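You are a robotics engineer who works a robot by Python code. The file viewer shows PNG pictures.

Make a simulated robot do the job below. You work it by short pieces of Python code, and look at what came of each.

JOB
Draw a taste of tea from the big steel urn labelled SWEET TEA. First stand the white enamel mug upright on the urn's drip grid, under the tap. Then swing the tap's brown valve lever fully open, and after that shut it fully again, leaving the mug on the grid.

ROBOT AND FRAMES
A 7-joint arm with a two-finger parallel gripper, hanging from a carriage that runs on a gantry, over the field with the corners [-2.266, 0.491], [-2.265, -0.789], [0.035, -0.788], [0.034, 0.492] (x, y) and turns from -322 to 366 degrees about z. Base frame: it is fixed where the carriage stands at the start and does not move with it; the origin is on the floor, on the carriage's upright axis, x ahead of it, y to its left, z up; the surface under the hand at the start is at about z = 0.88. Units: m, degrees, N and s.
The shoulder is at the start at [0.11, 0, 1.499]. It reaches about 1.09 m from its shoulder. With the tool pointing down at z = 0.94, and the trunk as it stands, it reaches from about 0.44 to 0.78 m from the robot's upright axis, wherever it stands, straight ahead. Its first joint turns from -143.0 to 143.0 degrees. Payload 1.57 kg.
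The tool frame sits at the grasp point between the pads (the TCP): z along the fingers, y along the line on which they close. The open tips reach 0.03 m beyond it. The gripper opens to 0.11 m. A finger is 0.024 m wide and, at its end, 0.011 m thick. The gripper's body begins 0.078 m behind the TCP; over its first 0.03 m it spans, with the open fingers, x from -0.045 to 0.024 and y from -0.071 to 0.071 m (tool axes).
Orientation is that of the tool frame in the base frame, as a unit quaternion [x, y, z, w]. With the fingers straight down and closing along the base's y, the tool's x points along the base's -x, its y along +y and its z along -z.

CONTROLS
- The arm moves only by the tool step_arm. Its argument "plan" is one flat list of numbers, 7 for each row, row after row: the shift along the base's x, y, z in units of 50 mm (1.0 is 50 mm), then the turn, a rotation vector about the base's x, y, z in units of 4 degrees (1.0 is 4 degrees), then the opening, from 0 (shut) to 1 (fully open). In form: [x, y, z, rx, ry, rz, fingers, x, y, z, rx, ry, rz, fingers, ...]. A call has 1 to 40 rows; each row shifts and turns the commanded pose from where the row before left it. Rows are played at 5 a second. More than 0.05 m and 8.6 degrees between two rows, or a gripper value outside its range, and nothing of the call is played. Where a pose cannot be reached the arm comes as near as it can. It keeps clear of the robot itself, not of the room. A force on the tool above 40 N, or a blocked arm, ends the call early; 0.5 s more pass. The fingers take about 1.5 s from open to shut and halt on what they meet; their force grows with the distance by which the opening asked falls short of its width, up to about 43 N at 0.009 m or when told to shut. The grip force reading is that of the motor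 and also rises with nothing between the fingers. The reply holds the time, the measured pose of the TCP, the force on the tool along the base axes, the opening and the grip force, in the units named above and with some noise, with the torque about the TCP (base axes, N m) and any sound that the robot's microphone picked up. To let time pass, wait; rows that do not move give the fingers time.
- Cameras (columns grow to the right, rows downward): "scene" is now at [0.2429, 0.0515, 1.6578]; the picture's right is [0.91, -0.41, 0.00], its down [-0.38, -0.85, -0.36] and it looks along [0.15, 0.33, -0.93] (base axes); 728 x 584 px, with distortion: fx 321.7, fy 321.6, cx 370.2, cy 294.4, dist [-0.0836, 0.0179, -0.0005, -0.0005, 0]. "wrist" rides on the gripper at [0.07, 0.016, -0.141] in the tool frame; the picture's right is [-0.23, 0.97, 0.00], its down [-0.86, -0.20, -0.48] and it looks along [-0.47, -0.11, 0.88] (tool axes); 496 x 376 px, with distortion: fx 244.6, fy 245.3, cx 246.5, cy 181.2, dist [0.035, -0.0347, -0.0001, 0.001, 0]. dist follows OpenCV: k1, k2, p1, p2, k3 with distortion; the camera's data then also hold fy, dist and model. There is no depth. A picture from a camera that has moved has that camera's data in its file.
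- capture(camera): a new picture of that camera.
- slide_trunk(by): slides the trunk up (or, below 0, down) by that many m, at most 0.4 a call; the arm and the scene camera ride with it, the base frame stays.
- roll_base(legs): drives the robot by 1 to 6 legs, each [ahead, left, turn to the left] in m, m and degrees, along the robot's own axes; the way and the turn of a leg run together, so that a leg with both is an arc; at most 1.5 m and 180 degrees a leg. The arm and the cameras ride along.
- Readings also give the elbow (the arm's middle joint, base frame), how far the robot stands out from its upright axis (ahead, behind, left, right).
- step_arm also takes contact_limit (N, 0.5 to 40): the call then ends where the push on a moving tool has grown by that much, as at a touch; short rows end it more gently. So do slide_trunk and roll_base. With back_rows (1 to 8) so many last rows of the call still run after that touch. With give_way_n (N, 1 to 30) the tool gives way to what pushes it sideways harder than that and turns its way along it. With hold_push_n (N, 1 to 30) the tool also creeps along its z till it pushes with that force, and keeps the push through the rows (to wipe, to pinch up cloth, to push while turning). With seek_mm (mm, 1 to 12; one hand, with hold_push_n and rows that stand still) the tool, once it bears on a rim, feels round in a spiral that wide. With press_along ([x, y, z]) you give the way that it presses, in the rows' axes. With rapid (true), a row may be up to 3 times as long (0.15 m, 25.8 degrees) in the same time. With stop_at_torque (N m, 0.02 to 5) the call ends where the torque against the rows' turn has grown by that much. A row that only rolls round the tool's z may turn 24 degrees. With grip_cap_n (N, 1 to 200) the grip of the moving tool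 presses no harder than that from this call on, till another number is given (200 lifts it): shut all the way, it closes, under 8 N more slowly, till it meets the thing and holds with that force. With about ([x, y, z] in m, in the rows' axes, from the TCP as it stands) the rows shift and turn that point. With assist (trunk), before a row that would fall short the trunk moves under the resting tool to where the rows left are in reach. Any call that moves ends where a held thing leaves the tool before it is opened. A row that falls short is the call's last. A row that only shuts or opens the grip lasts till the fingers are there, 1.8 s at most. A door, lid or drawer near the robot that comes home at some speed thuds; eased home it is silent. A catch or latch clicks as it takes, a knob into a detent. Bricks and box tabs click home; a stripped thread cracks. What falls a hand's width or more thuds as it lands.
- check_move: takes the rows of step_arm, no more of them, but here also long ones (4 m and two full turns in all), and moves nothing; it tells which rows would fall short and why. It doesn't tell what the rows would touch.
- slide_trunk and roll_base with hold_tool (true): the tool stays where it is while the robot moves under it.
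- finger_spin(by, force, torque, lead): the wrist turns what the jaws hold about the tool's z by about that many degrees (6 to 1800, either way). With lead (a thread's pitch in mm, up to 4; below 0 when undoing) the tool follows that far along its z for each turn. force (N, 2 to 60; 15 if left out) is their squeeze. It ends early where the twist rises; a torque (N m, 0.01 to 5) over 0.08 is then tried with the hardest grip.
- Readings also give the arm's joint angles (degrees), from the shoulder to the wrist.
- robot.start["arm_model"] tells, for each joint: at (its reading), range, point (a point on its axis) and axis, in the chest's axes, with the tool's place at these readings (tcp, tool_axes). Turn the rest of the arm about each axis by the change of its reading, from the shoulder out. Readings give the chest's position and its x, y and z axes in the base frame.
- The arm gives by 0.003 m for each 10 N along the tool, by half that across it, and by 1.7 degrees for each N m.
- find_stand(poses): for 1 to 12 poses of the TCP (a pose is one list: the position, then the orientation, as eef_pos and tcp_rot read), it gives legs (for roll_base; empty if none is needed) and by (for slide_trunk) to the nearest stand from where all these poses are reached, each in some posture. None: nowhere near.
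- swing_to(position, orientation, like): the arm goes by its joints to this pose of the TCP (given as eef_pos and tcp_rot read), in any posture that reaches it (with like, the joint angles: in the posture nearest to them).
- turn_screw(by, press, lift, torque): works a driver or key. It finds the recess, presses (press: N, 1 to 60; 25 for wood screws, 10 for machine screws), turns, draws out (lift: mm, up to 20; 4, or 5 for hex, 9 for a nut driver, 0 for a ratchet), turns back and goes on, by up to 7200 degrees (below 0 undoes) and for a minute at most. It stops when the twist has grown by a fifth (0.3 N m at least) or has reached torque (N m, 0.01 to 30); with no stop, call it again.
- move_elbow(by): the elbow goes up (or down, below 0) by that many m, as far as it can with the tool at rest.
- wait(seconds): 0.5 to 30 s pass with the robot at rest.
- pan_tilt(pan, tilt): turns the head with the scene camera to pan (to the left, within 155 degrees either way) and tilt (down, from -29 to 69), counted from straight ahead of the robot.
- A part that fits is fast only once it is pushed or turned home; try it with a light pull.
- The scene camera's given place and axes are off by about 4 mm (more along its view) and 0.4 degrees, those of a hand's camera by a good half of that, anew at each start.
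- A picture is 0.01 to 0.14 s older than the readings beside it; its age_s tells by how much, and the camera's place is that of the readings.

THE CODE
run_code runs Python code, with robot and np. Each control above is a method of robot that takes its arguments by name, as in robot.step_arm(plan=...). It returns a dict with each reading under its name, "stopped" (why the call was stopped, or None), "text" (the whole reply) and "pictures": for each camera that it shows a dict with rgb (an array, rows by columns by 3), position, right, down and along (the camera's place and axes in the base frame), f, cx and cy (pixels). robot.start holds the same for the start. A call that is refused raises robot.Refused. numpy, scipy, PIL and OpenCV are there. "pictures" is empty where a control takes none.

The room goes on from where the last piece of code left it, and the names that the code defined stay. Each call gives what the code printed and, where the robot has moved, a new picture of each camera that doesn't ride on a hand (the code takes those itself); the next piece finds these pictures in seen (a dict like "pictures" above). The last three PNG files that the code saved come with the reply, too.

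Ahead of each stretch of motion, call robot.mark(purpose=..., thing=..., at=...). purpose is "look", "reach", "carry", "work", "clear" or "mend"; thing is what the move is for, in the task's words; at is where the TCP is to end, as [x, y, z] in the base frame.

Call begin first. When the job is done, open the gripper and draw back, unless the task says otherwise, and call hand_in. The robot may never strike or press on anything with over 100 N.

Request:
begin()

```text
The code runs in /workdir/runs/start0.
t: 0.0
eef_pos: [0.3403, 0.5342, 1.0002]
tcp_rot: [0.0, 1.0, 0.0, 0.0]
force: [-0.3, -0.6, -0.1]
wrist_torque: [0.01, -0.02, -0.04]
width: 0.1099
grip_force: 0.1
joint angles: [68.2, -16.7, -36.1, -12.7, 43.8, 39.3, -111.3]
elbow: [0.2657, 0.3351, 1.2353]
trunk travel left (down, up): [-0.352, 0.243]
robot x, y, heading: [0.0005, -0.0013, -0.0]
stands out: [0.399, 0.14, 0.605, 0.1]
chest position: [0.001, 0.0008, 1.4138]
chest axes: [[1.0, 0.0, 0.0], [0.0, 1.0, 0.0], [0.0, 0.0, 1.0]]
head pan, tilt: [66.1, 68.8]
at 0 s; pictures: scene
```

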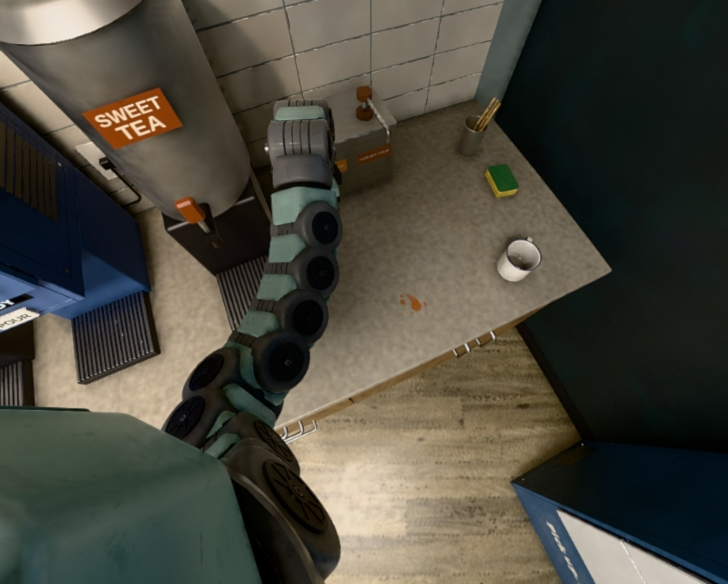

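```python
import numpy as np, cv2
from PIL import Image
s=robot.start
for k,v in s.items():
    if k not in('pictures',): print(k,':',v)
for k,p in s['pictures'].items():
    print(k,{a:b for a,b in p.items() if a!='rgb'})
w=robot.capture(camera='wrist')
print(w['text'])
p=w['pictures']['wrist']
print({a:b for a,b in p.items() if a!='rgb'})
Image.fromarray(p['rgb']).resize((992,752),Image.LANCZOS).save('w0.png')
W0=p
S0=s['pictures']['scene']
Image.fromarray(S0['rgb']).resize((1456,1168),Image.LANCZOS).save('s0.png')
```

```text
stopped : None
text : t: 0.0
eef_pos: [0.3403, 0.5342, 1.0002]
tcp_rot: [0.0, 1.0, 0.0, 0.0]
force: [-0.3, -0.6, -0.1]
wrist_torque: [0.01, -0.02, -0.04]
width: 0.1099
grip_force: 0.1
joint angles: [68.2, -16.7, -36.1, -12.7, 43.8, 39.3, -111.3]
elbow: [0.2657, 0.3351, 1.2353]
trunk travel left (down, up): [-0.352, 0.243]
robot x, y, heading: [0.0005, -0.0013, -0.0]
stands out: [0.399, 0.14, 0.605, 0.1]
chest position: [0.001, 0.0008, 1.4138]
chest axes: [[1.0, 0.0, 0.0], [0.0, 1.0, 0.0], [0.0, 0.0, 1.0]]
head pan, tilt: [66.1, 68.8]
t : 0.0
eef_pos : [0.3403, 0.5342, 1.0002]
tcp_rot : [0.0, 1.0, 0.0, 0.0]
force : [-0.3, -0.6, -0.1]
wrist_torque : [0.01, -0.02, -0.04]
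width : 0.1099
grip_force : 0.1
joint angles : [68.2, -16.7, -36.1, -12.7, 43.8, 39.3, -111.3]
elbow : [0.2657, 0.3351, 1.2353]
trunk travel left (down, up) : [-0.352, 0.243]
robot x, y, heading : [0.0005, -0.0013, -0.0]
stands out : [0.399, 0.14, 0.605, 0.1]
chest position : [0.001, 0.0008, 1.4138]
chest axes : [[1.0, 0.0, 0.0], [0.0, 1.0, 0.0], [0.0, 0.0, 1.0]]
head pan, tilt : [66.1, 68.8]
arm_model : {'at': [68.23, -16.69, -36.09, -12.69, 43.79, 39.34, -111.28], 'range': [[-141.0, 141.0], [-24.0, 37.0], [-36.0, 36.0], [-17.0, 37.0], [-164.0, 164.0], [-39.0, 39.0], [-172.0, 172.0]], 'point': [[0.11, 0.0, 0.085], [0.0898, 0.0507, -0.1168], [0.0919, 0.1488, -0.1924], [0.2627, 0.3343, -0.1761], [0.2836, 0.3879, -0.1456], [0.3406, 0.5345, -0.181], [0.3406, 0.5345, -0.241]], 'axis': [[0.0, 0.0, -1.0], [-2.7861, -1.1126, 0.0], [-0.4762, 1.1924, 1.5334], [-2.2191, 2.2579, -2.4449], [0.3199, 0.8229, 0.4695], [-2.7959, 1.0877, -0.0012], [0.0003, -0.0004, -1.0]], 'slides': [False, False, False, False, False, False, False], 'tcp': [0.3407, 0.5344, -0.414], 'tool_axes': [[-1.0, -0.0004, -0.0003], [-0.0004, 1.0, -0.0004], [0.0003, -0.0004, -1.0]]}
scene {'position': array([0.2429, 0.0515, 1.6578]), 'right': array([ 0.914 , -0.4058,  0.    ]), 'down': array([-0.3782, -0.8519, -0.3624]), 'along': array([ 0.147 ,  0.3312, -0.932 ]), 'f': 321.7, 'cx': 370.2, 'cy': 294.4, 'fy': 321.6, 'dist': array([-0.0836,  0.0179, -0.0005, -0.0005,  0.    ]), 'model': 'radial', 'age_s': 0.021}
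wrist {'position': array([0.2698, 0.5512, 1.1426]), 'right': array([ 2.272e-01,  9.738e-01, -6.000e-04]), 'down': array([ 0.8546, -0.1992,  0.4796]), 'along': array([ 0.467 , -0.1095, -0.8775]), 'f': 244.6, 'cx': 246.5, 'cy': 181.2, 'fy': 245.3, 'dist': array([ 0.035 , -0.0347, -0.0001,  0.001 ,  0.    ]), 'model': 'radial', 'age_s': 0.046}
taken
{'position': array([0.2698, 0.5512, 1.1426]), 'right': array([ 2.272e-01,  9.738e-01, -6.000e-04]), 'down': array([ 0.8546, -0.1992,  0.4796]), 'along': array([ 0.467 , -0.1095, -0.8775]), 'f': 244.6, 'cx': 246.5, 'cy': 181.2, 'fy': 245.3, 'dist': array([ 0.035 , -0.0347, -0.0001,  0.001 ,  0.    ]), 'model': 'radial', 'age_s': 0.046}
at 0 s; pictures: w0.png, s0.png
```

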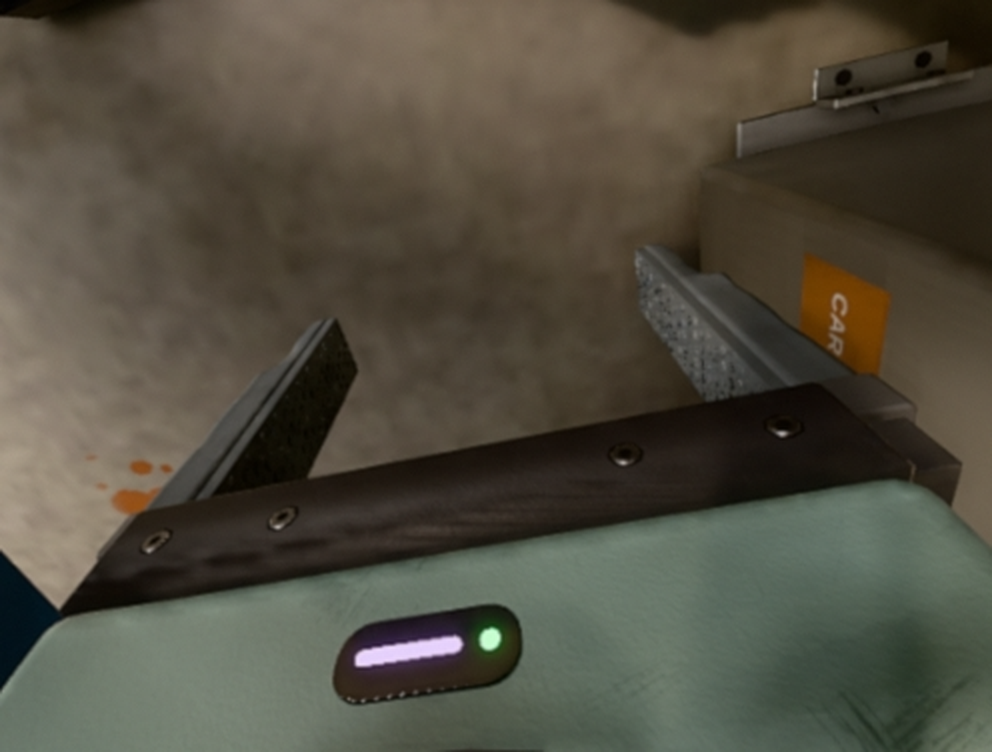

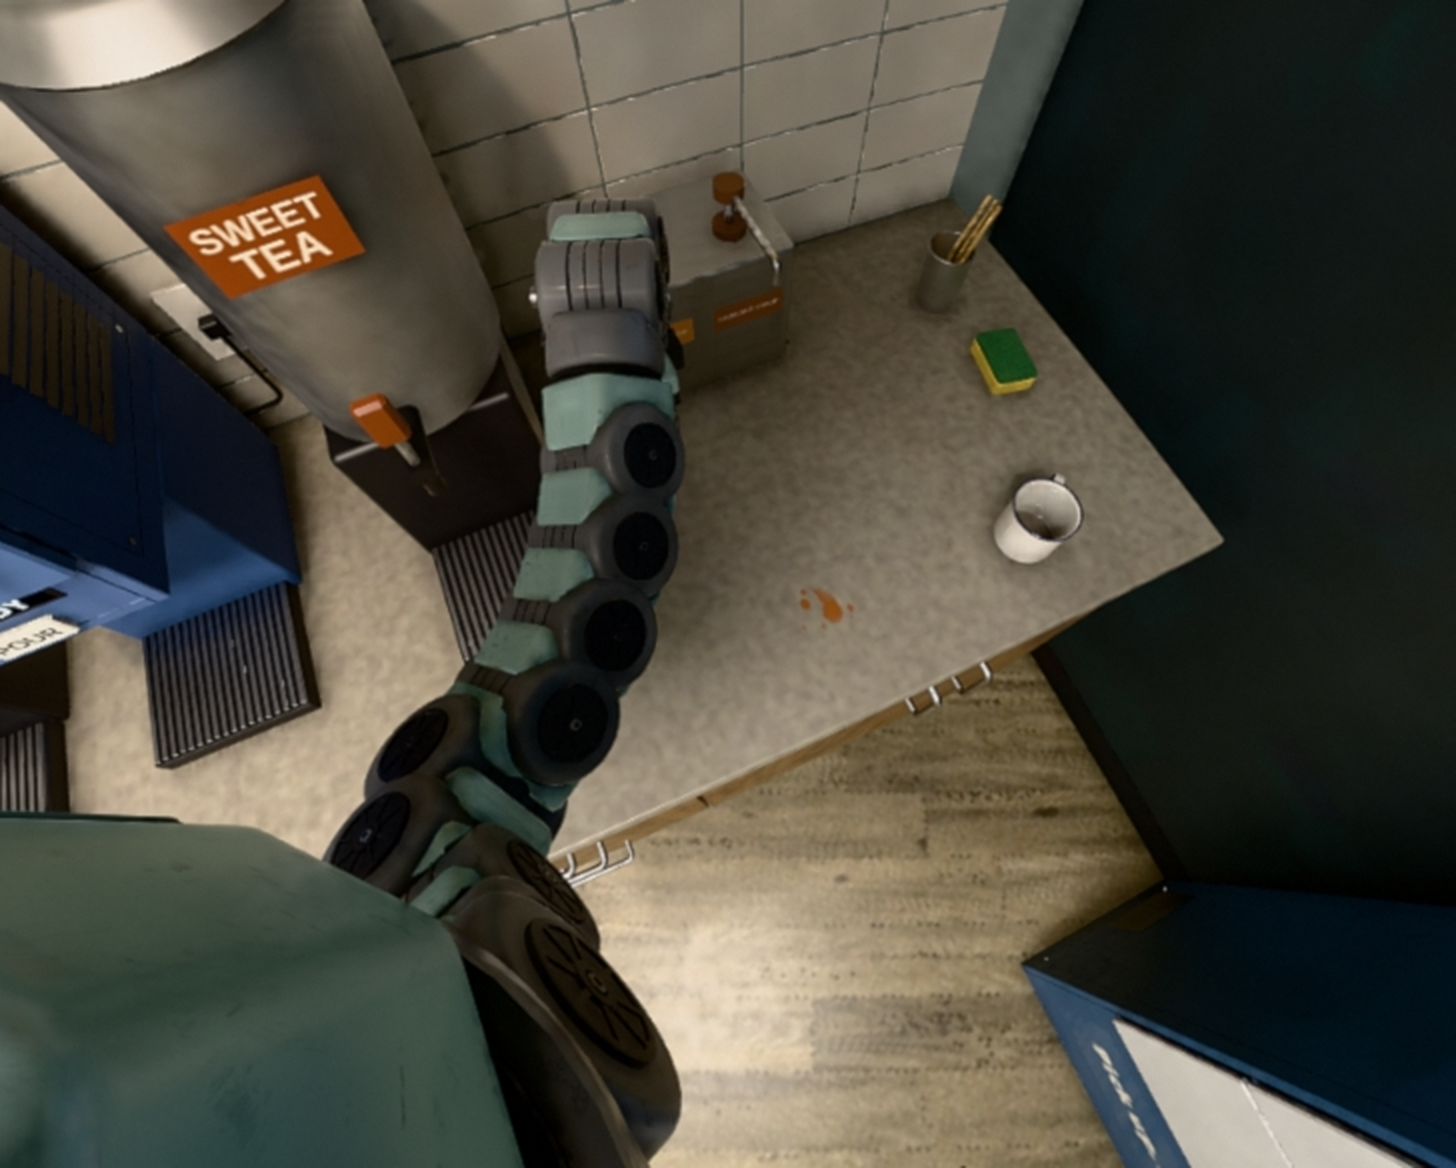

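```python
from scipy.spatial.transform import Rotation as R
def K(p): return np.array([[p['f'],0,p['cx']],[0,p.get('fy',p['f']),p['cy']],[0,0,1.]])
def RM(p): return np.array([p['right'],p['down'],p['along']]).T
def ray(p,u,v):
    n=cv2.undistortPointsIter(np.array([[[u,v]]],float),K(p),np.array(p['dist'],float),None,None,(cv2.TERM_CRITERIA_COUNT|cv2.TERM_CRITERIA_EPS,100,1e-9))[0,0]
    d=RM(p)@np.array([n[0],n[1],1]); return np.array(p['position']),d/np.linalg.norm(d)
def onz(p,u,v,z):
    o,d=ray(p,u,v); return o+d*(z-o[2])/d[2]
def onax(p,u,v,ax,z):
    o,d=ray(p,u,v); return o+d*(z-o[ax])/d[ax]
def proj(p,X):
    X=np.atleast_2d(X).astype(float); c=(X-p['position'])@RM(p)
    return cv2.projectPoints(c,np.zeros(3),np.zeros(3),K(p),np.array(p['dist'],float))[0][:,0]
def tri(obs):
    A=np.zeros((3,3));b=np.zeros(3);rs=[]
    for p,u,v in obs:
        o,d=ray(p,u,v);M=np.eye(3)-np.outer(d,d);A+=M;b+=M@o;rs.append((o,M))
    X=np.linalg.solve(A,b); return X,[round(float(np.linalg.norm(M@(X-o))),4) for o,M in rs]
def zoom(p,box,name,k=8,pts=None,gamma=1.0,grid=True,lines=None):
    x0,y0,x1,y1=box
    a=np.array(p['rgb'])[y0:y1,x0:x1]
    a=(255*(a/255.)**gamma).astype(np.uint8)
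    a=cv2.resize(a,None,fx=k,fy=k,interpolation=cv2.INTER_CUBIC)
    def T(u,v): return int(round((u-x0+.5)*k)),int(round((v-y0+.5)*k))
    if grid:
        st=10 if k>=5 else 20
        for u in range((x0//st+1)*st,x1,st):
            x,_=T(u,0);cv2.line(a,(x,0),(x,8),(255,255,0),1);cv2.putText(a,str(u),(x-12,20),0,.4,(255,255,0),1)
            for v in range((y0//st+1)*st,y1,st): cv2.circle(a,T(u,v),1,(0,255,255),-1)
        for v in range((y0//st+1)*st,y1,st):
            _,y=T(0,v);cv2.line(a,(0,y),(8,y),(255,255,0),1);cv2.putText(a,str(v),(10,y+4),0,.4,(255,255,0),1)
    if pts is not None:
        for u,v in pts: cv2.circle(a,T(u,v),2,(255,0,0),-1)
    if lines is not None:
        for l in lines:
            for i in range(len(l)-1): cv2.line(a,T(*l[i]),T(*l[i+1]),(0,255,0),1)
    Image.fromarray(a).save(name)
def avg(cam,n=6):
    ps=[robot.capture(camera=cam)['pictures'][cam] for i in range(n)]
    p=dict(ps[-1]); p['rgb']=np.mean([q['rgb'] for q in ps],0).round().astype(np.uint8); 
    for k in('position','right','down','along'): p[k]=np.mean([q[k] for q in ps],0)
    return p
S0=avg('scene')
zoom(S0,(480,220,560,300),'a.png',12)
zoom(S0,(140,160,290,350),'b.png',6,gamma=.6)
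np.set_printoptions(precision=4,suppress=True)
for n,uv in dict(corner=(611,270),edge=(290,424),wallc=(475,100),mugb=(513,268),drip_bl=(217,275),drip_fl=(232,329),spill=(414,302)).items(): print(n,onz(S0,*uv,.88))
```

```text
corner [1.0129 0.1206 0.88  ]
edge [0.0699 0.1122 0.88  ]
wallc [1.0092 0.8559 0.88  ]
mugb [0.7531 0.2403 0.88  ]
drip_bl [0.0094 0.5476 0.88  ]
drip_fl [0.0081 0.3838 0.88  ]
spill [0.4601 0.2629 0.88  ]
at 0 s; pictures: a.png, b.png
```

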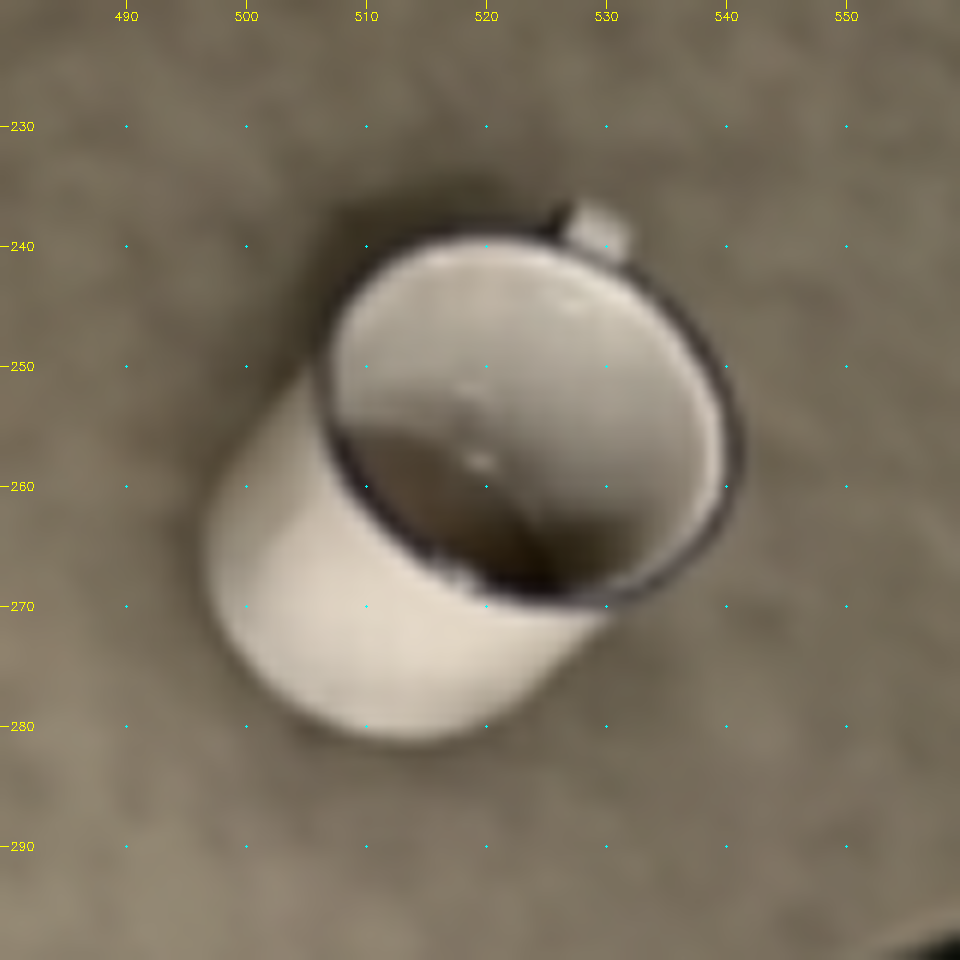

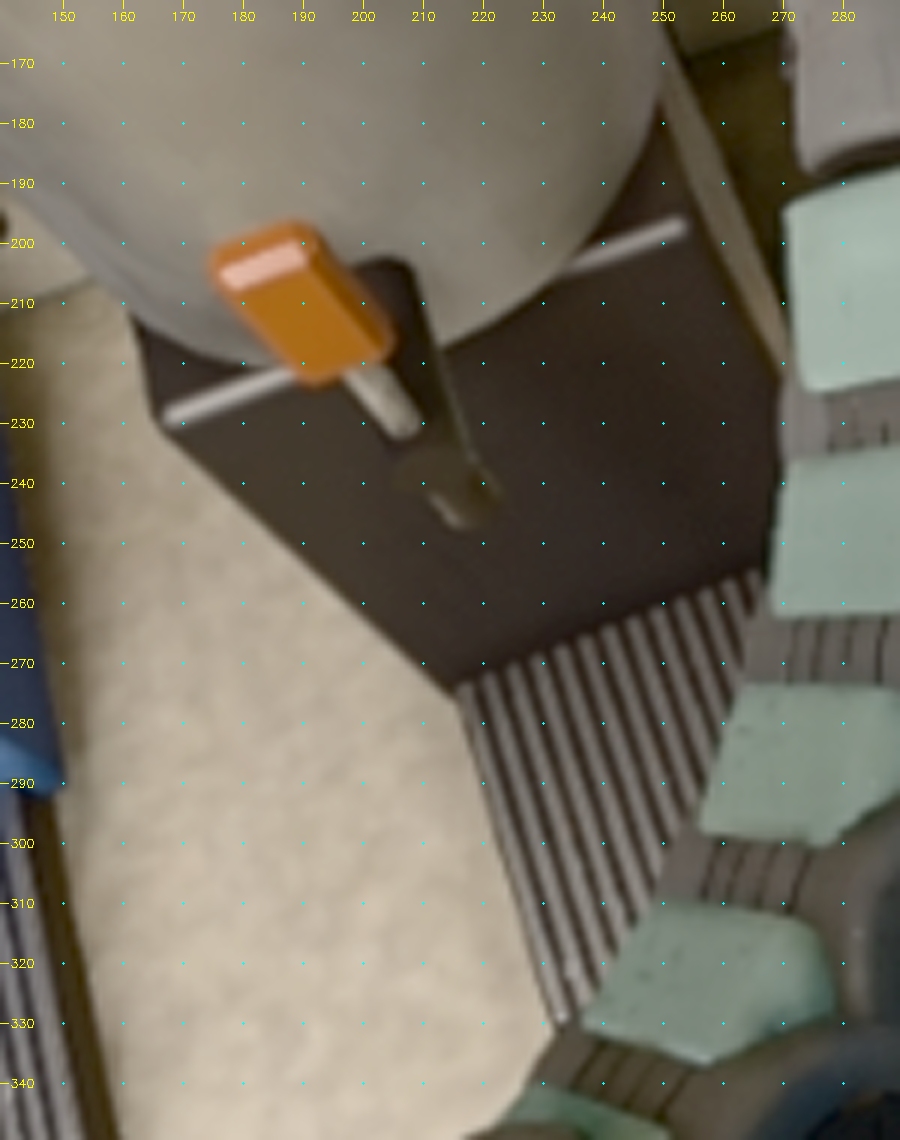

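```python
from scipy.optimize import least_squares
def Z(box,k,pts): return [(box[0]+x/k-.5,box[1]+y/k-.5) for x,y in pts]
rim=Z((480,220),12,[(480,222),(400,240),(340,295),(313,370),(325,460),(380,535),(450,585),(540,610),(630,603),(700,560),(745,460),(725,370),(670,290),(550,232)])
base=Z((480,220),12,[(203,550),(215,620),(260,685),(330,728),(410,744),(480,728)])
def res(x):
    cx,cy,h,r,r2=x
    return [np.linalg.norm(onz(S0,u,v,.88+h)[:2]-[cx,cy])-r for u,v in rim]+[np.linalg.norm(onz(S0,u,v,.882)[:2]-[cx,cy])-r2 for u,v in base]
f=least_squares(res,[.75,.24,.08,.04,.04]);print(f.x,np.abs(f.fun).max())
mug=f.x
for z in (.93,.94,.95,.96):
    h=onz(S0,529.5,238,z);print(z,h,np.degrees(np.arctan2(h[1]-mug[1],h[0]-mug[0])),np.linalg.norm(h[:2]-mug[:2]))
# urn
for z in (.88,.89,.9): print(onz(S0,216,275,z),onz(S0,232,330,z))
for y in (.53,.54,.55): print(y,onax(S0,166,230,1,y),onax(S0,254,197,1,y))
for x in (.09,.1,.11):
    print(x,[ (n,onax(S0,*uv,0,x)) for n,uv in dict(top=(183,202),gripbot=(197,218),stem=(207,230),spout=(217,245),root=(204,205)).items()])
```

```text
[0.7464 0.2425 0.0816 0.046  0.0403] 0.0012231791639738532
0.93 [0.8122 0.2851 0.93  ] 32.89324677956303 0.078376451276504
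0.94 [0.8044 0.2819 0.94  ] 34.163326972122455 0.07008219588035745
0.95 [0.7966 0.2787 0.95  ] 35.77333410950108 0.061831605677320337
0.96 [0.7888 0.2755 0.96  ] 37.87686080548893 0.053644831609081685
[0.0068 0.5488 0.88  ] [0.0074 0.3812 0.88  ]
[0.0099 0.5424 0.89  ] [0.0105 0.377  0.89  ]
[0.0129 0.536  0.9   ] [0.0135 0.3727 0.9   ]
0.53 [0.0109 0.53   1.1284] [0.1963 0.53   1.1294]
0.54 [0.0061 0.54   1.1173] [0.1953 0.54   1.1184]
0.55 [0.0012 0.55   1.1063] [0.1943 0.55   1.1073]
0.09 [('top', array([0.09  , 0.4873, 1.224 ])), ('gripbot', array([0.09  , 0.4897, 1.1738])), ('stem', array([0.09  , 0.4893, 1.1337])), ('spout', array([0.09 , 0.477, 1.095])), ('root', array([0.09  , 0.5761, 1.1076]))]
0.1 [('top', array([0.1   , 0.4588, 1.2524])), ('gripbot', array([0.1   , 0.461 , 1.2054])), ('stem', array([0.1   , 0.4607, 1.168 ])), ('spout', array([0.1   , 0.4492, 1.1318])), ('root', array([0.1   , 0.5418, 1.1436]))]
0.11 [('top', array([0.11  , 0.4303, 1.2807])), ('gripbot', array([0.11  , 0.4324, 1.2371])), ('stem', array([0.11  , 0.4321, 1.2023])), ('spout', array([0.11  , 0.4214, 1.1686])), ('root', array([0.11  , 0.5075, 1.1795]))]
at 0 s; pictures: none, as the robot has not moved
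```

```python
def ori(yaw,pitch,roll=0):
    y,p=np.radians([yaw,pitch])
    z=np.array([np.cos(y)*np.cos(p),np.sin(y)*np.cos(p),-np.sin(p)])
    x=np.array([np.cos(y)*np.sin(p),np.sin(y)*np.sin(p),np.cos(p)])
    return R.from_matrix(np.array([x,np.cross(z,x),z]).T)*R.from_euler('z',roll,degrees=True)
def pose(P,Q): return [float(a) for a in P]+[float(a) for a in Q.as_quat()]
for pitch in (20,30,40,50):
    G=pose([.746,.2425,.922],ori(21,pitch))
    print(pitch,'grasp',robot.find_stand(poses=[G])['text'])
    for yaw in (70,90,110):
        Pl=pose([.102,.455,.94],ori(yaw,pitch))
        Pp=pose(np.array([.102,.455,.96])-.1*np.array([np.cos(np.radians(yaw)),np.sin(np.radians(yaw)),0]),ori(yaw,pitch))
        print('  place',yaw,robot.find_stand(poses=[Pl,Pp])['text'])
        print('  both',yaw,robot.find_stand(poses=[G,Pl,Pp])['text'])
print(onz(S0,513,482,0),onz(S0,582,442,0),onz(S0,518,327,0))
```

```text
20 grasp legs: []
by: 0.0
  place 70 legs: []
by: 0.0
  both 70 legs: []
by: 0.0
  place 90 legs: []
by: 0.1
  both 90 legs: [[0.0346, -0.0752, 0.0]]
by: 0.0
  place 110 legs: []
by: 0.0
  both 110 legs: []
by: 0.0
30 grasp legs: []
by: 0.0
  place 70 legs: []
by: 0.1
  both 70 legs: [[0.0, -0.075, 0.0]]
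by: 0.0
  place 90 legs: []
by: 0.1
  both 90 legs: [[0.0346, -0.1502, 0.0]]
by: 0.0
  place 110 legs: []
by: 0.1
  both 110 legs: [[0.0, -0.075, 0.0]]
by: 0.0
40 grasp legs: []
by: 0.0
  place 70 legs: []
by: 0.1
  both 70 legs: [[0.0346, -0.0752, 0.0]]
by: 0.0
  place 90 legs: []
by: 0.1
  both 90 legs: [[0.0345, -0.0002, 0.0]]
by: 0.1
  place 110 legs: []
by: 0.1
  both 110 legs: [[0.0345, -0.0002, 0.0]]
by: 0.1
50 grasp legs: []
by: 0.0
  place 70 legs: []
by: 0.1
  both 70 legs: [[0.0346, -0.0752, 0.0]]
by: 0.0
  place 90 legs: []
by: 0.2
  both 90 legs: [[0.0346, -0.1502, 0.0]]
by: 0.0
  place 110 legs: []
by: 0.1
  both 110 legs: [[0.0346, -0.0752, 0.0], [0.0, 0.0, -15.0]]
by: 0.0
[ 0.7328 -0.4911  0.    ] [ 1.1392 -0.4926  0.    ] [1.1594 0.1422 0.    ]
at 0 s; pictures: scene
```

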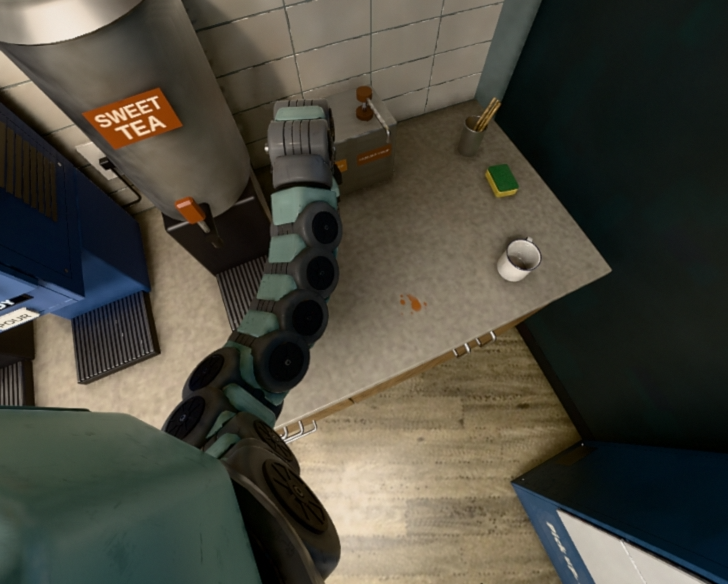

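```python
am=s['arm_model'];RNG=np.array(am['range'])
def rot(ax,deg): return R.from_rotvec(np.array(ax,float)*np.radians(deg)).as_matrix()
def fk(q,chest=(0.001,0.0008,1.4138),head=0):
    M=rot([0,0,1],head);p=np.array(chest)+M@[.11,0,0];pts=[p.copy()]
    M=M@rot([0,0,-1],q[0]);L=.0651
    def go(l):
        nonlocal p;p=p+M@[0,0,-l];pts.append(p.copy())
    for i in range(3): M=M@rot([0,-1,0],q[1]);go(L)
    for i in range(2): M=M@rot(A3,q[2]);go(L)
    for i in range(4): M=M@rot([0,-1,0],q[3]);go(L)
    M=M@rot([0,0,-1],q[4]);go(.0595)
    for i in range(3):
        M=M@rot([0,-1,0],q[5]);go(L if i<2 else .06)
    M=M@rot([0,0,-1],q[6]);go(.173)
    return p,M@MT,np.array(pts)
MT=np.eye(3)
for A3 in ([1,0,0],[-1,0,0]):
    p,M,_=fk(am['at'],(0,0,0));print(A3,p,M.round(2).tolist())
A3=[-1,0,0]
p,M,_=fk(am['at'],(0,0,0))
if np.linalg.norm(p-am['tcp'])>.01: A3=[1,0,0]; p,M,_=fk(am['at'],(0,0,0))
MT=(M.T@np.array(am['tool_axes']).T).round();print(MT)
def rows_from(poses,P0,Q0):
    plan=[]
    for P,Q,g in poses:
        plan+=list((np.array(P)-P0)/.05)+list(np.degrees((Q*Q0.inv()).as_rotvec())/4)+[g];P0=np.array(P);Q0=Q
    return [float(a) for a in plan]
def stat(plan):
    a=np.array(plan).reshape(-1,7);return len(a),np.linalg.norm(a[:,:3],axis=1).max()*.05,np.linalg.norm(a[:,3:6],axis=1).max()*4
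def sm(t): t=np.clip(t,0,1);return t*t*(3-2*t)
def trap(t,a=.2):
    t=np.clip(t,0,1);v=1/(1-a)
    return v*t*t/(2*a) if t<a else (1-v*(1-t)**2/(2*a) if t>1-a else v*(t-a/2))
def bez(C,t):
    C=[np.array(c,float) for c in C]
    while len(C)>1: C=[(1-t)*a+t*b for a,b in zip(C[:-1],C[1:])]
    return C[0]
P0=np.array(s['eef_pos']);Q0=R.from_quat(s['tcp_rot'])
print((ori(68,90,-112)*Q0.inv()).magnitude())
G=np.array([.7464,.2425,.922])
for yaw in (0,10,20,30):
  for pitch in (25,35,45):
    Qg=ori(yaw,pitch);pre=G-.11*Qg.apply([0,0,1]);N=28
    ps=[]
    for i in range(1,N+1):
        t=trap(i/N);ps.append((bez([P0,[.42,.36,1.02],pre],t),ori(68+(yaw-68)*t,90+(pitch-90)*t,-112*(1-t)),1))
    ps+=[(pre+(G-pre)*k/4,Qg,1) for k in (1,2,3,4)]
    pl=rows_from(ps,P0,Q0)
    print(yaw,pitch,stat(pl),robot.check_move(plan=pl)['text'])
```

```text
[1, 0, 0] [-0.4311 -0.1118 -0.1508] [[-0.71, -0.7, 0.02], [0.19, -0.17, 0.97], [-0.68, 0.69, 0.25]]
[-1, 0, 0] [ 0.3405  0.5345 -0.4136] [[1.0, -0.0, -0.0], [0.0, 1.0, 0.0], [0.0, -0.0, 1.0]]
[[-1.  0.  0.]
 [ 0.  1. -0.]
 [-0. -0. -1.]]
1.267886079296281e-16
0 25 (32, np.float64(0.02750000000000001), np.float64(8.512185472516567)) would fall short: row 2, 3, 4, 6, 7, 8, 9, 10, 11, 12, 13, 14, 15, 16, 17, 18, 19, 20, 21, 22, 23, 24, 25, 26, 27 (row 2: joint 3, 6 at its end (1 is at the shoulder); short by 0.005 m and 2.0 degrees; another posture of the arm reaches the last pose; with assist the robot looks for a place from which the rows are in reach)
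0 35 (32, np.float64(0.027500000000000052), np.float64(8.379593293361213)) would fall short: row 2, 3, 4, 6, 7, 8, 9, 10, 11, 12, 13, 14, 15, 16, 17, 18, 19, 20, 21, 22, 23, 24, 25, 26, 27 (row 2: joint 3, 6 at its end (1 is at the shoulder); short by 0.005 m and 2.0 degrees; another posture of the arm reaches the last pose; with assist the robot looks for a place from which the rows are in reach)
0 45 (32, np.float64(0.027500000000000042), np.float64(8.267486760257038)) would fall short: row 2, 3, 4, 5, 6, 7, 8, 9, 10, 11, 12, 13, 14, 15, 16, 17, 18, 19, 20, 21, 22, 23, 24, 25, 26 (row 2: joint 3, 6 at its end (1 is at the shoulder); short by 0.005 m and 2.0 degrees; another posture of the arm reaches the last pose; with assist the robot looks for a place from which the rows are in reach)
10 25 (32, np.float64(0.02750000000000006), np.float64(8.09692103442952)) would fall short: row 2, 3, 4, 6, 7, 8, 9, 10, 11, 12, 13, 14, 15, 16, 17, 18, 19, 20, 21, 22, 23, 24, 25, 26, 27 (row 2: joint 3, 6 at its end (1 is at the shoulder); short by 0.005 m and 2.0 degrees; another posture of the arm reaches the last pose; with assist the robot looks for a place from which the rows are in reach)
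10 35 (32, np.float64(0.027500000000000076), np.float64(7.956018192105302)) would fall short: row 2, 3, 4, 6, 7, 8, 9, 10, 11, 12, 13, 14, 15, 16, 17, 18, 19, 20, 21, 22, 23, 24, 25, 26, 27 (row 2: joint 3, 6 at its end (1 is at the shoulder); short by 0.005 m and 2.0 degrees; another posture of the arm reaches the last pose; with assist the robot looks for a place from which the rows are in reach)
10 45 (32, np.float64(0.02750000000000005), np.float64(7.836674206482901)) would fall short: row 2, 3, 4, 5, 6, 7, 8, 9, 10, 11, 12, 13, 14, 15, 16, 17, 18, 19, 20, 21, 22, 23, 24, 25, 26 (row 2: joint 3, 6 at its end (1 is at the shoulder); short by 0.005 m and 2.0 degrees; another posture of the arm reaches the last pose; with assist the robot looks for a place from which the rows are in reach)
20 25 (32, np.float64(0.02750000000000003), np.float64(7.685145536377188)) would fall short: row 2, 3, 4, 6, 7, 8, 9, 10, 11, 12, 13, 14, 15, 16, 17, 18, 19, 20, 21, 22, 23, 24, 25, 26, 27 (row 2: joint 3, 6 at its end (1 is at the shoulder); short by 0.005 m and 2.0 degrees; another posture of the arm reaches the last pose; with assist the robot looks for a place from which the rows are in reach)
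20 35 (32, np.float64(0.027500000000000066), np.float64(7.535077757724352)) would fall short: row 2, 3, 4, 6, 7, 8, 9, 10, 11, 12, 13, 14, 15, 16, 17, 18, 19, 20, 21, 22, 23, 24, 25, 26, 27 (row 2: joint 3, 6 at its end (1 is at the shoulder); short by 0.005 m and 2.0 degrees; another posture of the arm reaches the last pose; with assist the robot looks for a place from which the rows are in reach)
20 45 (32, np.float64(0.027500000000000024), np.float64(7.407708132498376)) would fall short: row 2, 3, 4, 5, 6, 7, 8, 9, 10, 11, 12, 13, 14, 15, 16, 17, 18, 19, 20, 21, 22, 23, 24, 25, 26 (row 2: joint 3, 6 at its end (1 is at the shoulder); short by 0.005 m and 2.0 degrees; another posture of the arm reaches the last pose; with assist the robot looks for a place from which the rows are in reach)
30 25 (32, np.float64(0.02750000000000003), np.float64(7.277451241311304)) would fall short: row 2, 3, 4, 6, 7, 8, 9, 10, 11, 12, 13, 14, 15, 16, 17, 18, 19, 20, 21, 22, 23, 24, 25, 26, 27 (row 2: joint 3, 6 at its end (1 is at the shoulder); short by 0.005 m and 2.0 degrees; another posture of the arm reaches the last pose; with assist the robot looks for a place from which the rows are in reach)
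30 35 (32, np.float64(0.02750000000000008), np.float64(7.11723947897225)) would fall short: row 2, 3, 4, 6, 7, 8, 9, 10, 11, 12, 13, 14, 15, 16, 17, 18, 19, 20, 21, 22, 23, 24, 25, 26, 27 (row 2: joint 3, 6 at its end (1 is at the shoulder); short by 0.005 m and 2.0 degrees; another posture of the arm reaches the last pose; with assist the robot looks for a place from which the rows are in reach)
30 45 (32, np.float64(0.02750000000000003), np.float64(6.980928936265595)) would fall short: row 2, 3, 4, 5, 6, 7, 8, 9, 10, 11, 12, 13, 14, 15, 16, 17, 18, 19, 20, 21, 22, 23, 24, 25, 26 (row 2: joint 3, 6 at its end (1 is at the shoulder); short by 0.005 m and 2.0 degrees; another posture of the arm reaches the last pose; with assist the robot looks for a place from which the rows are in reach)
at 0 s; pictures: scene
```

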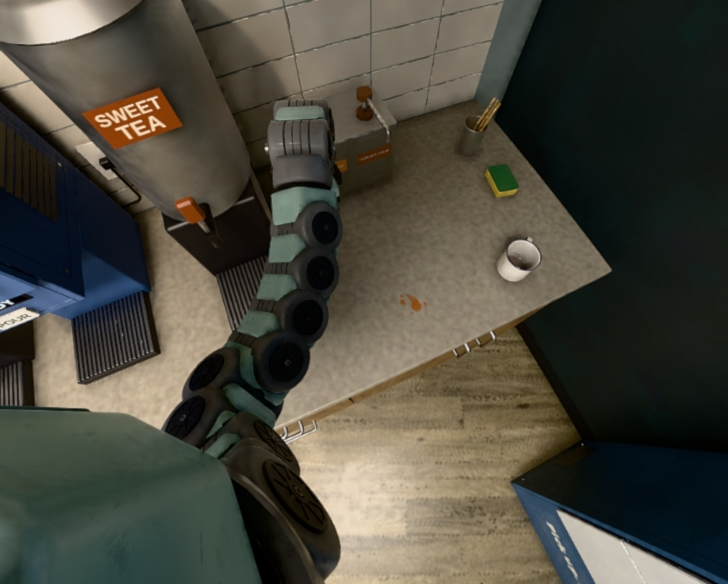

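```python
import math,time
def Rx(a): c,s_=math.cos(a),math.sin(a);return np.array([[1,0,0],[0,c,-s_],[0,s_,c]])
def Ry(a): c,s_=math.cos(a),math.sin(a);return np.array([[c,0,s_],[0,1,0],[-s_,0,c]])
def Rz(a): c,s_=math.cos(a),math.sin(a);return np.array([[c,-s_,0],[s_,c,0],[0,0,1]])
def fk(q,chest=(0.001,0.0008,1.4138),head=0):
    q=np.radians(q);M=Rz(math.radians(head));p=np.array(chest)+M[:,0]*.11;pts=[p];L=.0651
    a,b,c,d=Ry(-q[1]),Rx(-q[2]),Ry(-q[3]),Ry(-q[5]);M=M@Rz(-q[0])
    for T,l in ((a,L),(a,L),(a,L),(b,L),(b,L),(c,L),(c,L),(c,L),(c,L),(Rz(-q[4]),.0595),(d,L),(d,L),(d,.06),(Rz(-q[6]),.173)):
        M=M@T;p=p-M[:,2]*l;pts.append(p)
    return p,M@MT,np.array(pts)
MUL=np.array([1,3,2,4,1,3,1.]);MID=RNG.mean(1);HALF=(RNG[:,1]-RNG[:,0])/2
def margin(q): return float((np.minimum(q-RNG[:,0],RNG[:,1]-q)*MUL).min())
def ik(P,Q,q0,chest=(0.001,0.0008,1.4138),head=0,wc=.003,wn=0.):
    Mt=Q.as_matrix();q0=np.clip(q0,RNG[:,0]+.01,RNG[:,1]-.01)
    def r(q):
        p,M,_=fk(q,chest,head);return np.r_[p-P,.15*(M-Mt).ravel(),wc*((q-MID)/HALF)**2,wn*(q-q0)*MUL/57]
    f=least_squares(r,q0,bounds=(RNG[:,0],RNG[:,1]),x_scale=HALF,max_nfev=60)
    return f.x,float(np.linalg.norm(f.fun[:12]))
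rng=np.random.default_rng(0)
def allik(P,Q,chest=(0.001,0.0008,1.4138),head=0,n=14):
    out=[]
    for i in range(n):
        q,e=ik(P,Q,MID+HALF*rng.uniform(-.9,.9,7),chest,head)
        if e<.001 and not any(np.abs(q-o).max()<8 for o in out): out.append(q)
    return sorted(out,key=lambda q:-margin(q))
t0=time.time()
for dz in (0,.1,.2):
    ch=(0,0,1.4138+dz)
    for nm,P,Q in (('pre',G-.11*ori(21,30).apply([0,0,1]),ori(21,30)),('G',G,ori(21,30)),('pl',np.array([.102,.455,.94]),ori(90,30))):
        print(dz,nm)
        for q in allik(P,Q,ch): print('    ',q.round(0),round(margin(q)),fk(q,ch)[2][:-1,2].min().round(3))
print(time.time()-t0)
```

```text
0 pre
     [-12.  -0. -22.  31. -16. -21. 144.] 23 1.05
     [ -29.   -0.   21.   31. -164.   21.   34.] 0 1.046
     [-13.  -0. -22.  31. 164.  21. -36.] 0 1.048
0 G
     [  3.   4. -22.  22. -16. -15. 148.] 24 1.008
     [ -45.    4.   22.   22.   16.  -15. -149.] 23 1.008
     [  4.   4. -22.  22. 164.  15. -33.] 0 1.009
     [ -45.    4.   22.   22. -164.   15.   31.] 0 1.009
0 pl
     [-95.  -8. -21.  36.  -9. -19. 145.] 3 1.026
     [ -90.   -8.   21.   36.    5.  -20. -141.] 3 1.026
0.1 pre
     [ -42.   -2.   22.   26.    5.  -15. -134.] 28 1.063
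     [  1.  -2. -22.  26.  -5. -15. 133.] 28 1.063
0.1 G
     [ 18.   4. -22.  14.  -7.  -7. 137.] 28 1.008
     [ -60.    4.   23.   14.    8.   -7. -137.] 27 1.009
     [ 28.   3. -26.  12.  -9.  -7. 128.] 20 1.008
     [ 89.   1. -32.  -9.  14.   5.  71.] 9 1.008
     [ 53.  -2. -32.   8. -14.  -5. 104.] 7 1.009
     [-84.  20.  32. -12. 158. -12.  43.] 6 1.008
     [ -97.   14.   33.   -9.  -19.    9. -117.] 5 1.008
     [ 59.  -4. -33.   8. 164.   6. -81.] 0 1.009
0.1 pl
     [-73.  -9. -22.  30.  11. -14. 119.] 29 1.026
     [-108.   -9.   17.   30.  -14.  -15. -127.] 28 1.026
0.2 pre
     [ -57.   -2.   20.   19.  -15.   -9. -113.] 32 1.063
     [ 17.  -2. -20.  18.  15.  -9. 111.] 31 1.063
     [-119.   11.   32.  -16.    4.   14. -119.] 5 1.063
     [  18.   -2.  -21.   18. -164.    9.  -71.] 0 1.063
0.2 G
     [ -56.   12.   15.   -1.    2.    6. -155.] 17 1.009
     [ 14.  13. -15.  -1.  -3.   6. 155.] 17 1.009
     [124. -12. -15.   0.   3.  -6.  25.] 17 1.009
0.2 pl
     [-53.  -8. -17.  23.  38. -11.  92.] 39 1.026
     [-111.   -6.    8.   23.  -36.   -8. -119.] 30 1.026
     [ -62.   -7.  -13.   23. -143.    9.  -76.] 21 1.026
     [ 43. -22. -24.  26.  -7. -30.  16.] 5 1.026
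2.5020241737365723
at 0 s; pictures: none, as the robot has not moved
```

```python
PIV=np.array([.102,.457,1.155])
def job(yg,yp,pt,p0=55,sw=90):
    Qg=ori(yg,pt);Qp=ori(yp,pt);PL=np.array([.102,.455,.94]);dp=np.array([np.cos(np.radians(yp)),np.sin(np.radians(yp)),0])
    L=[('pre',G-.11*Qg.apply([0,0,1]),Qg),('G',G,Qg),('up',G+[0,0,.05],Qg),('mid',np.array([.45,.3,.98]),ori((yg+yp)/2,pt)),('pp',PL-.08*dp+[0.03,0,.035],Qp),('pl',PL,Qp),('out',PL-.11*Qp.apply([0,0,1]),Qp),('rise',np.array([.102,.35,1.15]),ori(90,40))]
    for a in np.linspace(0,sw,5):
        L.append(('l%d'%a,PIV+R.from_euler('x',a,degrees=True).apply([0,0,.075]),ori(90,p0-a)))
    return L
def track(L,q,ch,head=0):
    out=[]
    for n,P,Q in L:
        q,e=ik(P,Q,q,ch,head,wn=.0005);out.append((n,q,e))
    return out
res_=[]
for x in (0.03,-.1):
 for y in (-.1,-.2,-.3,-.4):
  for dz in (-.1,0,.1,.2):
    for yg,yp in ((15,100),(50,70)):
        o=track(job(yg,yp,30),np.array([0,0,-22,22,0,-15,135.]),(x,y,1.4138+dz))
        print(x,y,dz,yg,yp,' '.join('%s:%s'%(n,round(margin(q)) if e<.001 else 'X') for n,q,e in o))
```

```text
0.03 -0.1 -0.1 15 100 pre:3 G:X up:0 mid:X pp:X pl:3 out:X rise:X l0:X l22:X l45:X l67:X l90:14
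0.03 -0.1 -0.1 50 70 pre:17 G:37 up:32 mid:X pp:X pl:X out:X rise:X l0:X l22:X l45:X l67:X l90:14
0.03 -0.1 0 15 100 pre:0 G:X up:X mid:3 pp:0 pl:23 out:X rise:X l0:0 l22:X l45:X l67:0 l90:33
0.03 -0.1 0 50 70 pre:33 G:40 up:38 mid:3 pp:X pl:X out:X rise:X l0:0 l22:X l45:X l67:0 l90:33
0.03 -0.1 0.1 15 100 pre:1 G:10 up:16 mid:X pp:X pl:X out:X rise:X l0:5 l22:X l45:X l67:22 l90:35
0.03 -0.1 0.1 50 70 pre:43 G:46 up:42 mid:26 pp:0 pl:0 out:X rise:X l0:4 l22:X l45:X l67:22 l90:34
0.03 -0.1 0.2 15 100 pre:15 G:30 up:42 mid:38 pp:43 pl:38 out:39 rise:X l0:15 l22:0 l45:15 l67:33 l90:0
0.03 -0.1 0.2 50 70 pre:47 G:X up:71 mid:41 pp:16 pl:18 out:5 rise:X l0:16 l22:0 l45:8 l67:37 l90:27
0.03 -0.2 -0.1 15 100 pre:X G:X up:X mid:7 pp:4 pl:27 out:X rise:X l0:X l22:8 l45:X l67:5 l90:32
0.03 -0.2 -0.1 50 70 pre:29 G:28 up:25 mid:6 pp:0 pl:X out:X rise:X l0:X l22:8 l45:X l67:5 l90:32
0.03 -0.2 0 15 100 pre:X G:X up:X mid:23 pp:21 pl:29 out:13 rise:X l0:0 l22:12 l45:1 l67:20 l90:28
0.03 -0.2 0 50 70 pre:34 G:35 up:31 mid:22 pp:X pl:X out:X rise:X l0:0 l22:12 l45:1 l67:20 l90:28
0.03 -0.2 0.1 15 100 pre:X G:X up:X mid:26 pp:33 pl:31 out:31 rise:2 l0:7 l22:15 l45:15 l67:39 l90:29
0.03 -0.2 0.1 50 70 pre:37 G:45 up:42 mid:28 pp:X pl:5 out:26 rise:2 l0:9 l22:15 l45:X l67:39 l90:30
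0.03 -0.2 0.2 15 100 pre:22 G:X up:X mid:X pp:X pl:23 out:X rise:X l0:X l22:X l45:X l67:X l90:31
0.03 -0.2 0.2 50 70 pre:44 G:X up:X mid:32 pp:28 pl:44 out:29 rise:14 l0:19 l22:14 l45:0 l67:34 l90:21
0.03 -0.3 -0.1 15 100 pre:X G:X up:X mid:14 pp:28 pl:19 out:26 rise:9 l0:0 l22:X l45:X l67:26 l90:29
0.03 -0.3 -0.1 50 70 pre:24 G:12 up:11 mid:16 pp:X pl:X out:X rise:9 l0:0 l22:X l45:X l67:26 l90:29
0.03 -0.3 0 15 100 pre:X G:X up:X mid:14 pp:30 pl:23 out:29 rise:18 l0:X l22:8 l45:20 l67:29 l90:25
0.03 -0.3 0 50 70 pre:29 G:18 up:14 mid:18 pp:X pl:X out:X rise:19 l0:X l22:8 l45:20 l67:29 l90:25
0.03 -0.3 0.1 15 100 pre:23 G:X up:X mid:X pp:0 pl:25 out:X rise:X l0:5 l22:X l45:X l67:0 l90:X
0.03 -0.3 0.1 50 70 pre:36 G:X up:47 mid:2 pp:30 pl:43 out:28 rise:21 l0:12 l22:19 l45:X l67:37 l90:18
0.03 -0.3 0.2 15 100 pre:X G:X up:X mid:18 pp:18 pl:X out:28 rise:14 l0:X l22:8 l45:24 l67:11 l90:X
0.03 -0.3 0.2 50 70 pre:44 G:X up:X mid:X pp:26 pl:X out:30 rise:X l0:0 l22:X l45:X l67:5 l90:X
0.03 -0.4 -0.1 15 100 pre:X G:X up:X mid:X pp:X pl:0 out:X rise:X l0:X l22:0 l45:X l67:X l90:2
0.03 -0.4 -0.1 50 70 pre:9 G:32 up:27 mid:X pp:X pl:18 out:X rise:X l0:X l22:X l45:X l67:X l90:0
0.03 -0.4 0 15 100 pre:X G:X up:X mid:0 pp:0 pl:38 out:X rise:21 l0:X l22:11 l45:9 l67:31 l90:X
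0.03 -0.4 0 50 70 pre:9 G:X up:X mid:0 pp:13 pl:X out:29 rise:21 l0:X l22:11 l45:9 l67:31 l90:X
0.03 -0.4 0.1 15 100 pre:X G:X up:X mid:23 pp:23 pl:X out:11 rise:1 l0:X l22:X l45:X l67:9 l90:X
0.03 -0.4 0.1 50 70 pre:8 G:X up:X mid:18 pp:40 pl:X out:34 rise:19 l0:X l22:14 l45:6 l67:18 l90:X
0.03 -0.4 0.2 15 100 pre:X G:X up:X mid:X pp:X pl:X out:58 rise:20 l0:X l22:20 l45:19 l67:X l90:X
0.03 -0.4 0.2 50 70 pre:X G:X up:X mid:X pp:X pl:X out:X rise:19 l0:X l22:20 l45:19 l67:X l90:X
-0.1 -0.1 -0.1 15 100 pre:0 G:X up:X mid:9 pp:X pl:10 out:X rise:X l0:X l22:X l45:X l67:X l90:17
-0.1 -0.1 -0.1 50 70 pre:34 G:38 up:33 mid:11 pp:X pl:9 out:X rise:X l0:X l22:X l45:X l67:X l90:17
-0.1 -0.1 0 15 100 pre:X G:X up:X mid:25 pp:11 pl:27 out:2 rise:X l0:X l22:X l45:X l67:3 l90:39
-0.1 -0.1 0 50 70 pre:43 G:55 up:46 mid:26 pp:3 pl:16 out:X rise:X l0:X l22:X l45:X l67:3 l90:39
-0.1 -0.1 0.1 15 100 pre:X G:X up:47 mid:38 pp:30 pl:43 out:21 rise:X l0:X l22:X l45:X l67:25 l90:1
-0.1 -0.1 0.1 50 70 pre:47 G:X up:X mid:X pp:X pl:X out:X rise:X l0:X l22:X l45:X l67:X l90:X
-0.1 -0.1 0.2 15 100 pre:X G:X up:X mid:46 pp:54 pl:47 out:45 rise:X l0:X l22:1 l45:16 l67:48 l90:25
-0.1 -0.1 0.2 50 70 pre:X G:X up:X mid:14 pp:X pl:0 out:X rise:X l0:X l22:X l45:X l67:X l90:28
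-0.1 -0.2 -0.1 15 100 pre:X G:23 up:15 mid:X pp:X pl:X out:X rise:X l0:X l22:X l45:X l67:7 l90:38
-0.1 -0.2 -0.1 50 70 pre:30 G:36 up:35 mid:29 pp:11 pl:4 out:5 rise:X l0:X l22:0 l45:X l67:7 l90:38
-0.1 -0.2 0 15 100 pre:X G:X up:42 mid:0 pp:X pl:X out:X rise:X l0:X l22:11 l45:0 l67:X l90:40
-0.1 -0.2 0 50 70 pre:38 G:X up:42 mid:34 pp:13 pl:1 out:8 rise:X l0:X l22:9 l45:3 l67:22 l90:36
-0.1 -0.2 0.1 15 100 pre:X G:X up:X mid:34 pp:43 pl:39 out:39 rise:2 l0:4 l22:15 l45:16 l67:42 l90:35
-0.1 -0.2 0.1 50 70 pre:48 G:X up:X mid:X pp:X pl:X out:X rise:X l0:X l22:X l45:X l67:X l90:7
-0.1 -0.2 0.2 15 100 pre:X G:X up:X mid:40 pp:46 pl:46 out:45 rise:18 l0:17 l22:27 l45:35 l67:40 l90:25
-0.1 -0.2 0.2 50 70 pre:X G:X up:X mid:14 pp:X pl:27 out:11 rise:18 l0:17 l22:27 l45:35 l67:40 l90:25
-0.1 -0.3 -0.1 15 100 pre:X G:X up:X mid:X pp:X pl:X out:X rise:2 l0:0 l22:X l45:X l67:34 l90:35
-0.1 -0.3 -0.1 50 70 pre:20 G:X up:X mid:X pp:X pl:X out:X rise:4 l0:X l22:12 l45:1 l67:X l90:38
-0.1 -0.3 0 15 100 pre:X G:X up:X mid:X pp:X pl:X out:X rise:14 l0:X l22:15 l45:28 l67:37 l90:31
-0.1 -0.3 0 50 70 pre:28 G:X up:X mid:X pp:X pl:0 out:X rise:16 l0:X l22:12 l45:0 l67:X l90:34
-0.1 -0.3 0.1 15 100 pre:X G:X up:X mid:6 pp:0 pl:34 out:X rise:X l0:X l22:X l45:X l67:X l90:28
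-0.1 -0.3 0.1 50 70 pre:49 G:X up:X mid:9 pp:X pl:12 out:30 rise:13 l0:4 l22:8 l45:X l67:43 l90:26
-0.1 -0.3 0.2 15 100 pre:X G:X up:X mid:57 pp:45 pl:X out:13 rise:X l0:5 l22:X l45:X l67:X l90:X
-0.1 -0.3 0.2 50 70 pre:X G:X up:X mid:56 pp:36 pl:X out:29 rise:5 l0:6 l22:2 l45:X l67:36 l90:X
-0.1 -0.4 -0.1 15 100 pre:X G:X up:X mid:4 pp:X pl:21 out:X rise:X l0:X l22:0 l45:X l67:X l90:X
-0.1 -0.4 -0.1 50 70 pre:19 G:X up:X mid:2 pp:26 pl:34 out:27 rise:9 l0:X l22:X l45:0 l67:X l90:25
-0.1 -0.4 0 15 100 pre:X G:X up:X mid:16 pp:11 pl:X out:33 rise:10 l0:X l22:X l45:18 l67:41 l90:6
-0.1 -0.4 0 50 70 pre:X G:X up:X mid:17 pp:18 pl:40 out:28 rise:10 l0:X l22:0 l45:0 l67:26 l90:6
-0.1 -0.4 0.1 15 100 pre:X G:X up:X mid:49 pp:39 pl:X out:38 rise:12 l0:X l22:3 l45:28 l67:39 l90:X
-0.1 -0.4 0.1 50 70 pre:X G:X up:X mid:49 pp:33 pl:X out:28 rise:8 l0:X l22:1 l45:X l67:37 l90:X
-0.1 -0.4 0.2 15 100 pre:X G:X up:X mid:X pp:X pl:X out:X rise:1 l0:X l22:4 l45:15 l67:3 l90:X
-0.1 -0.4 0.2 50 70 pre:X G:X up:X mid:X pp:X pl:X out:X rise:0 l0:X l22:4 l45:15 l67:3 l90:X
at 0 s; pictures: none, as the robot has not moved
```

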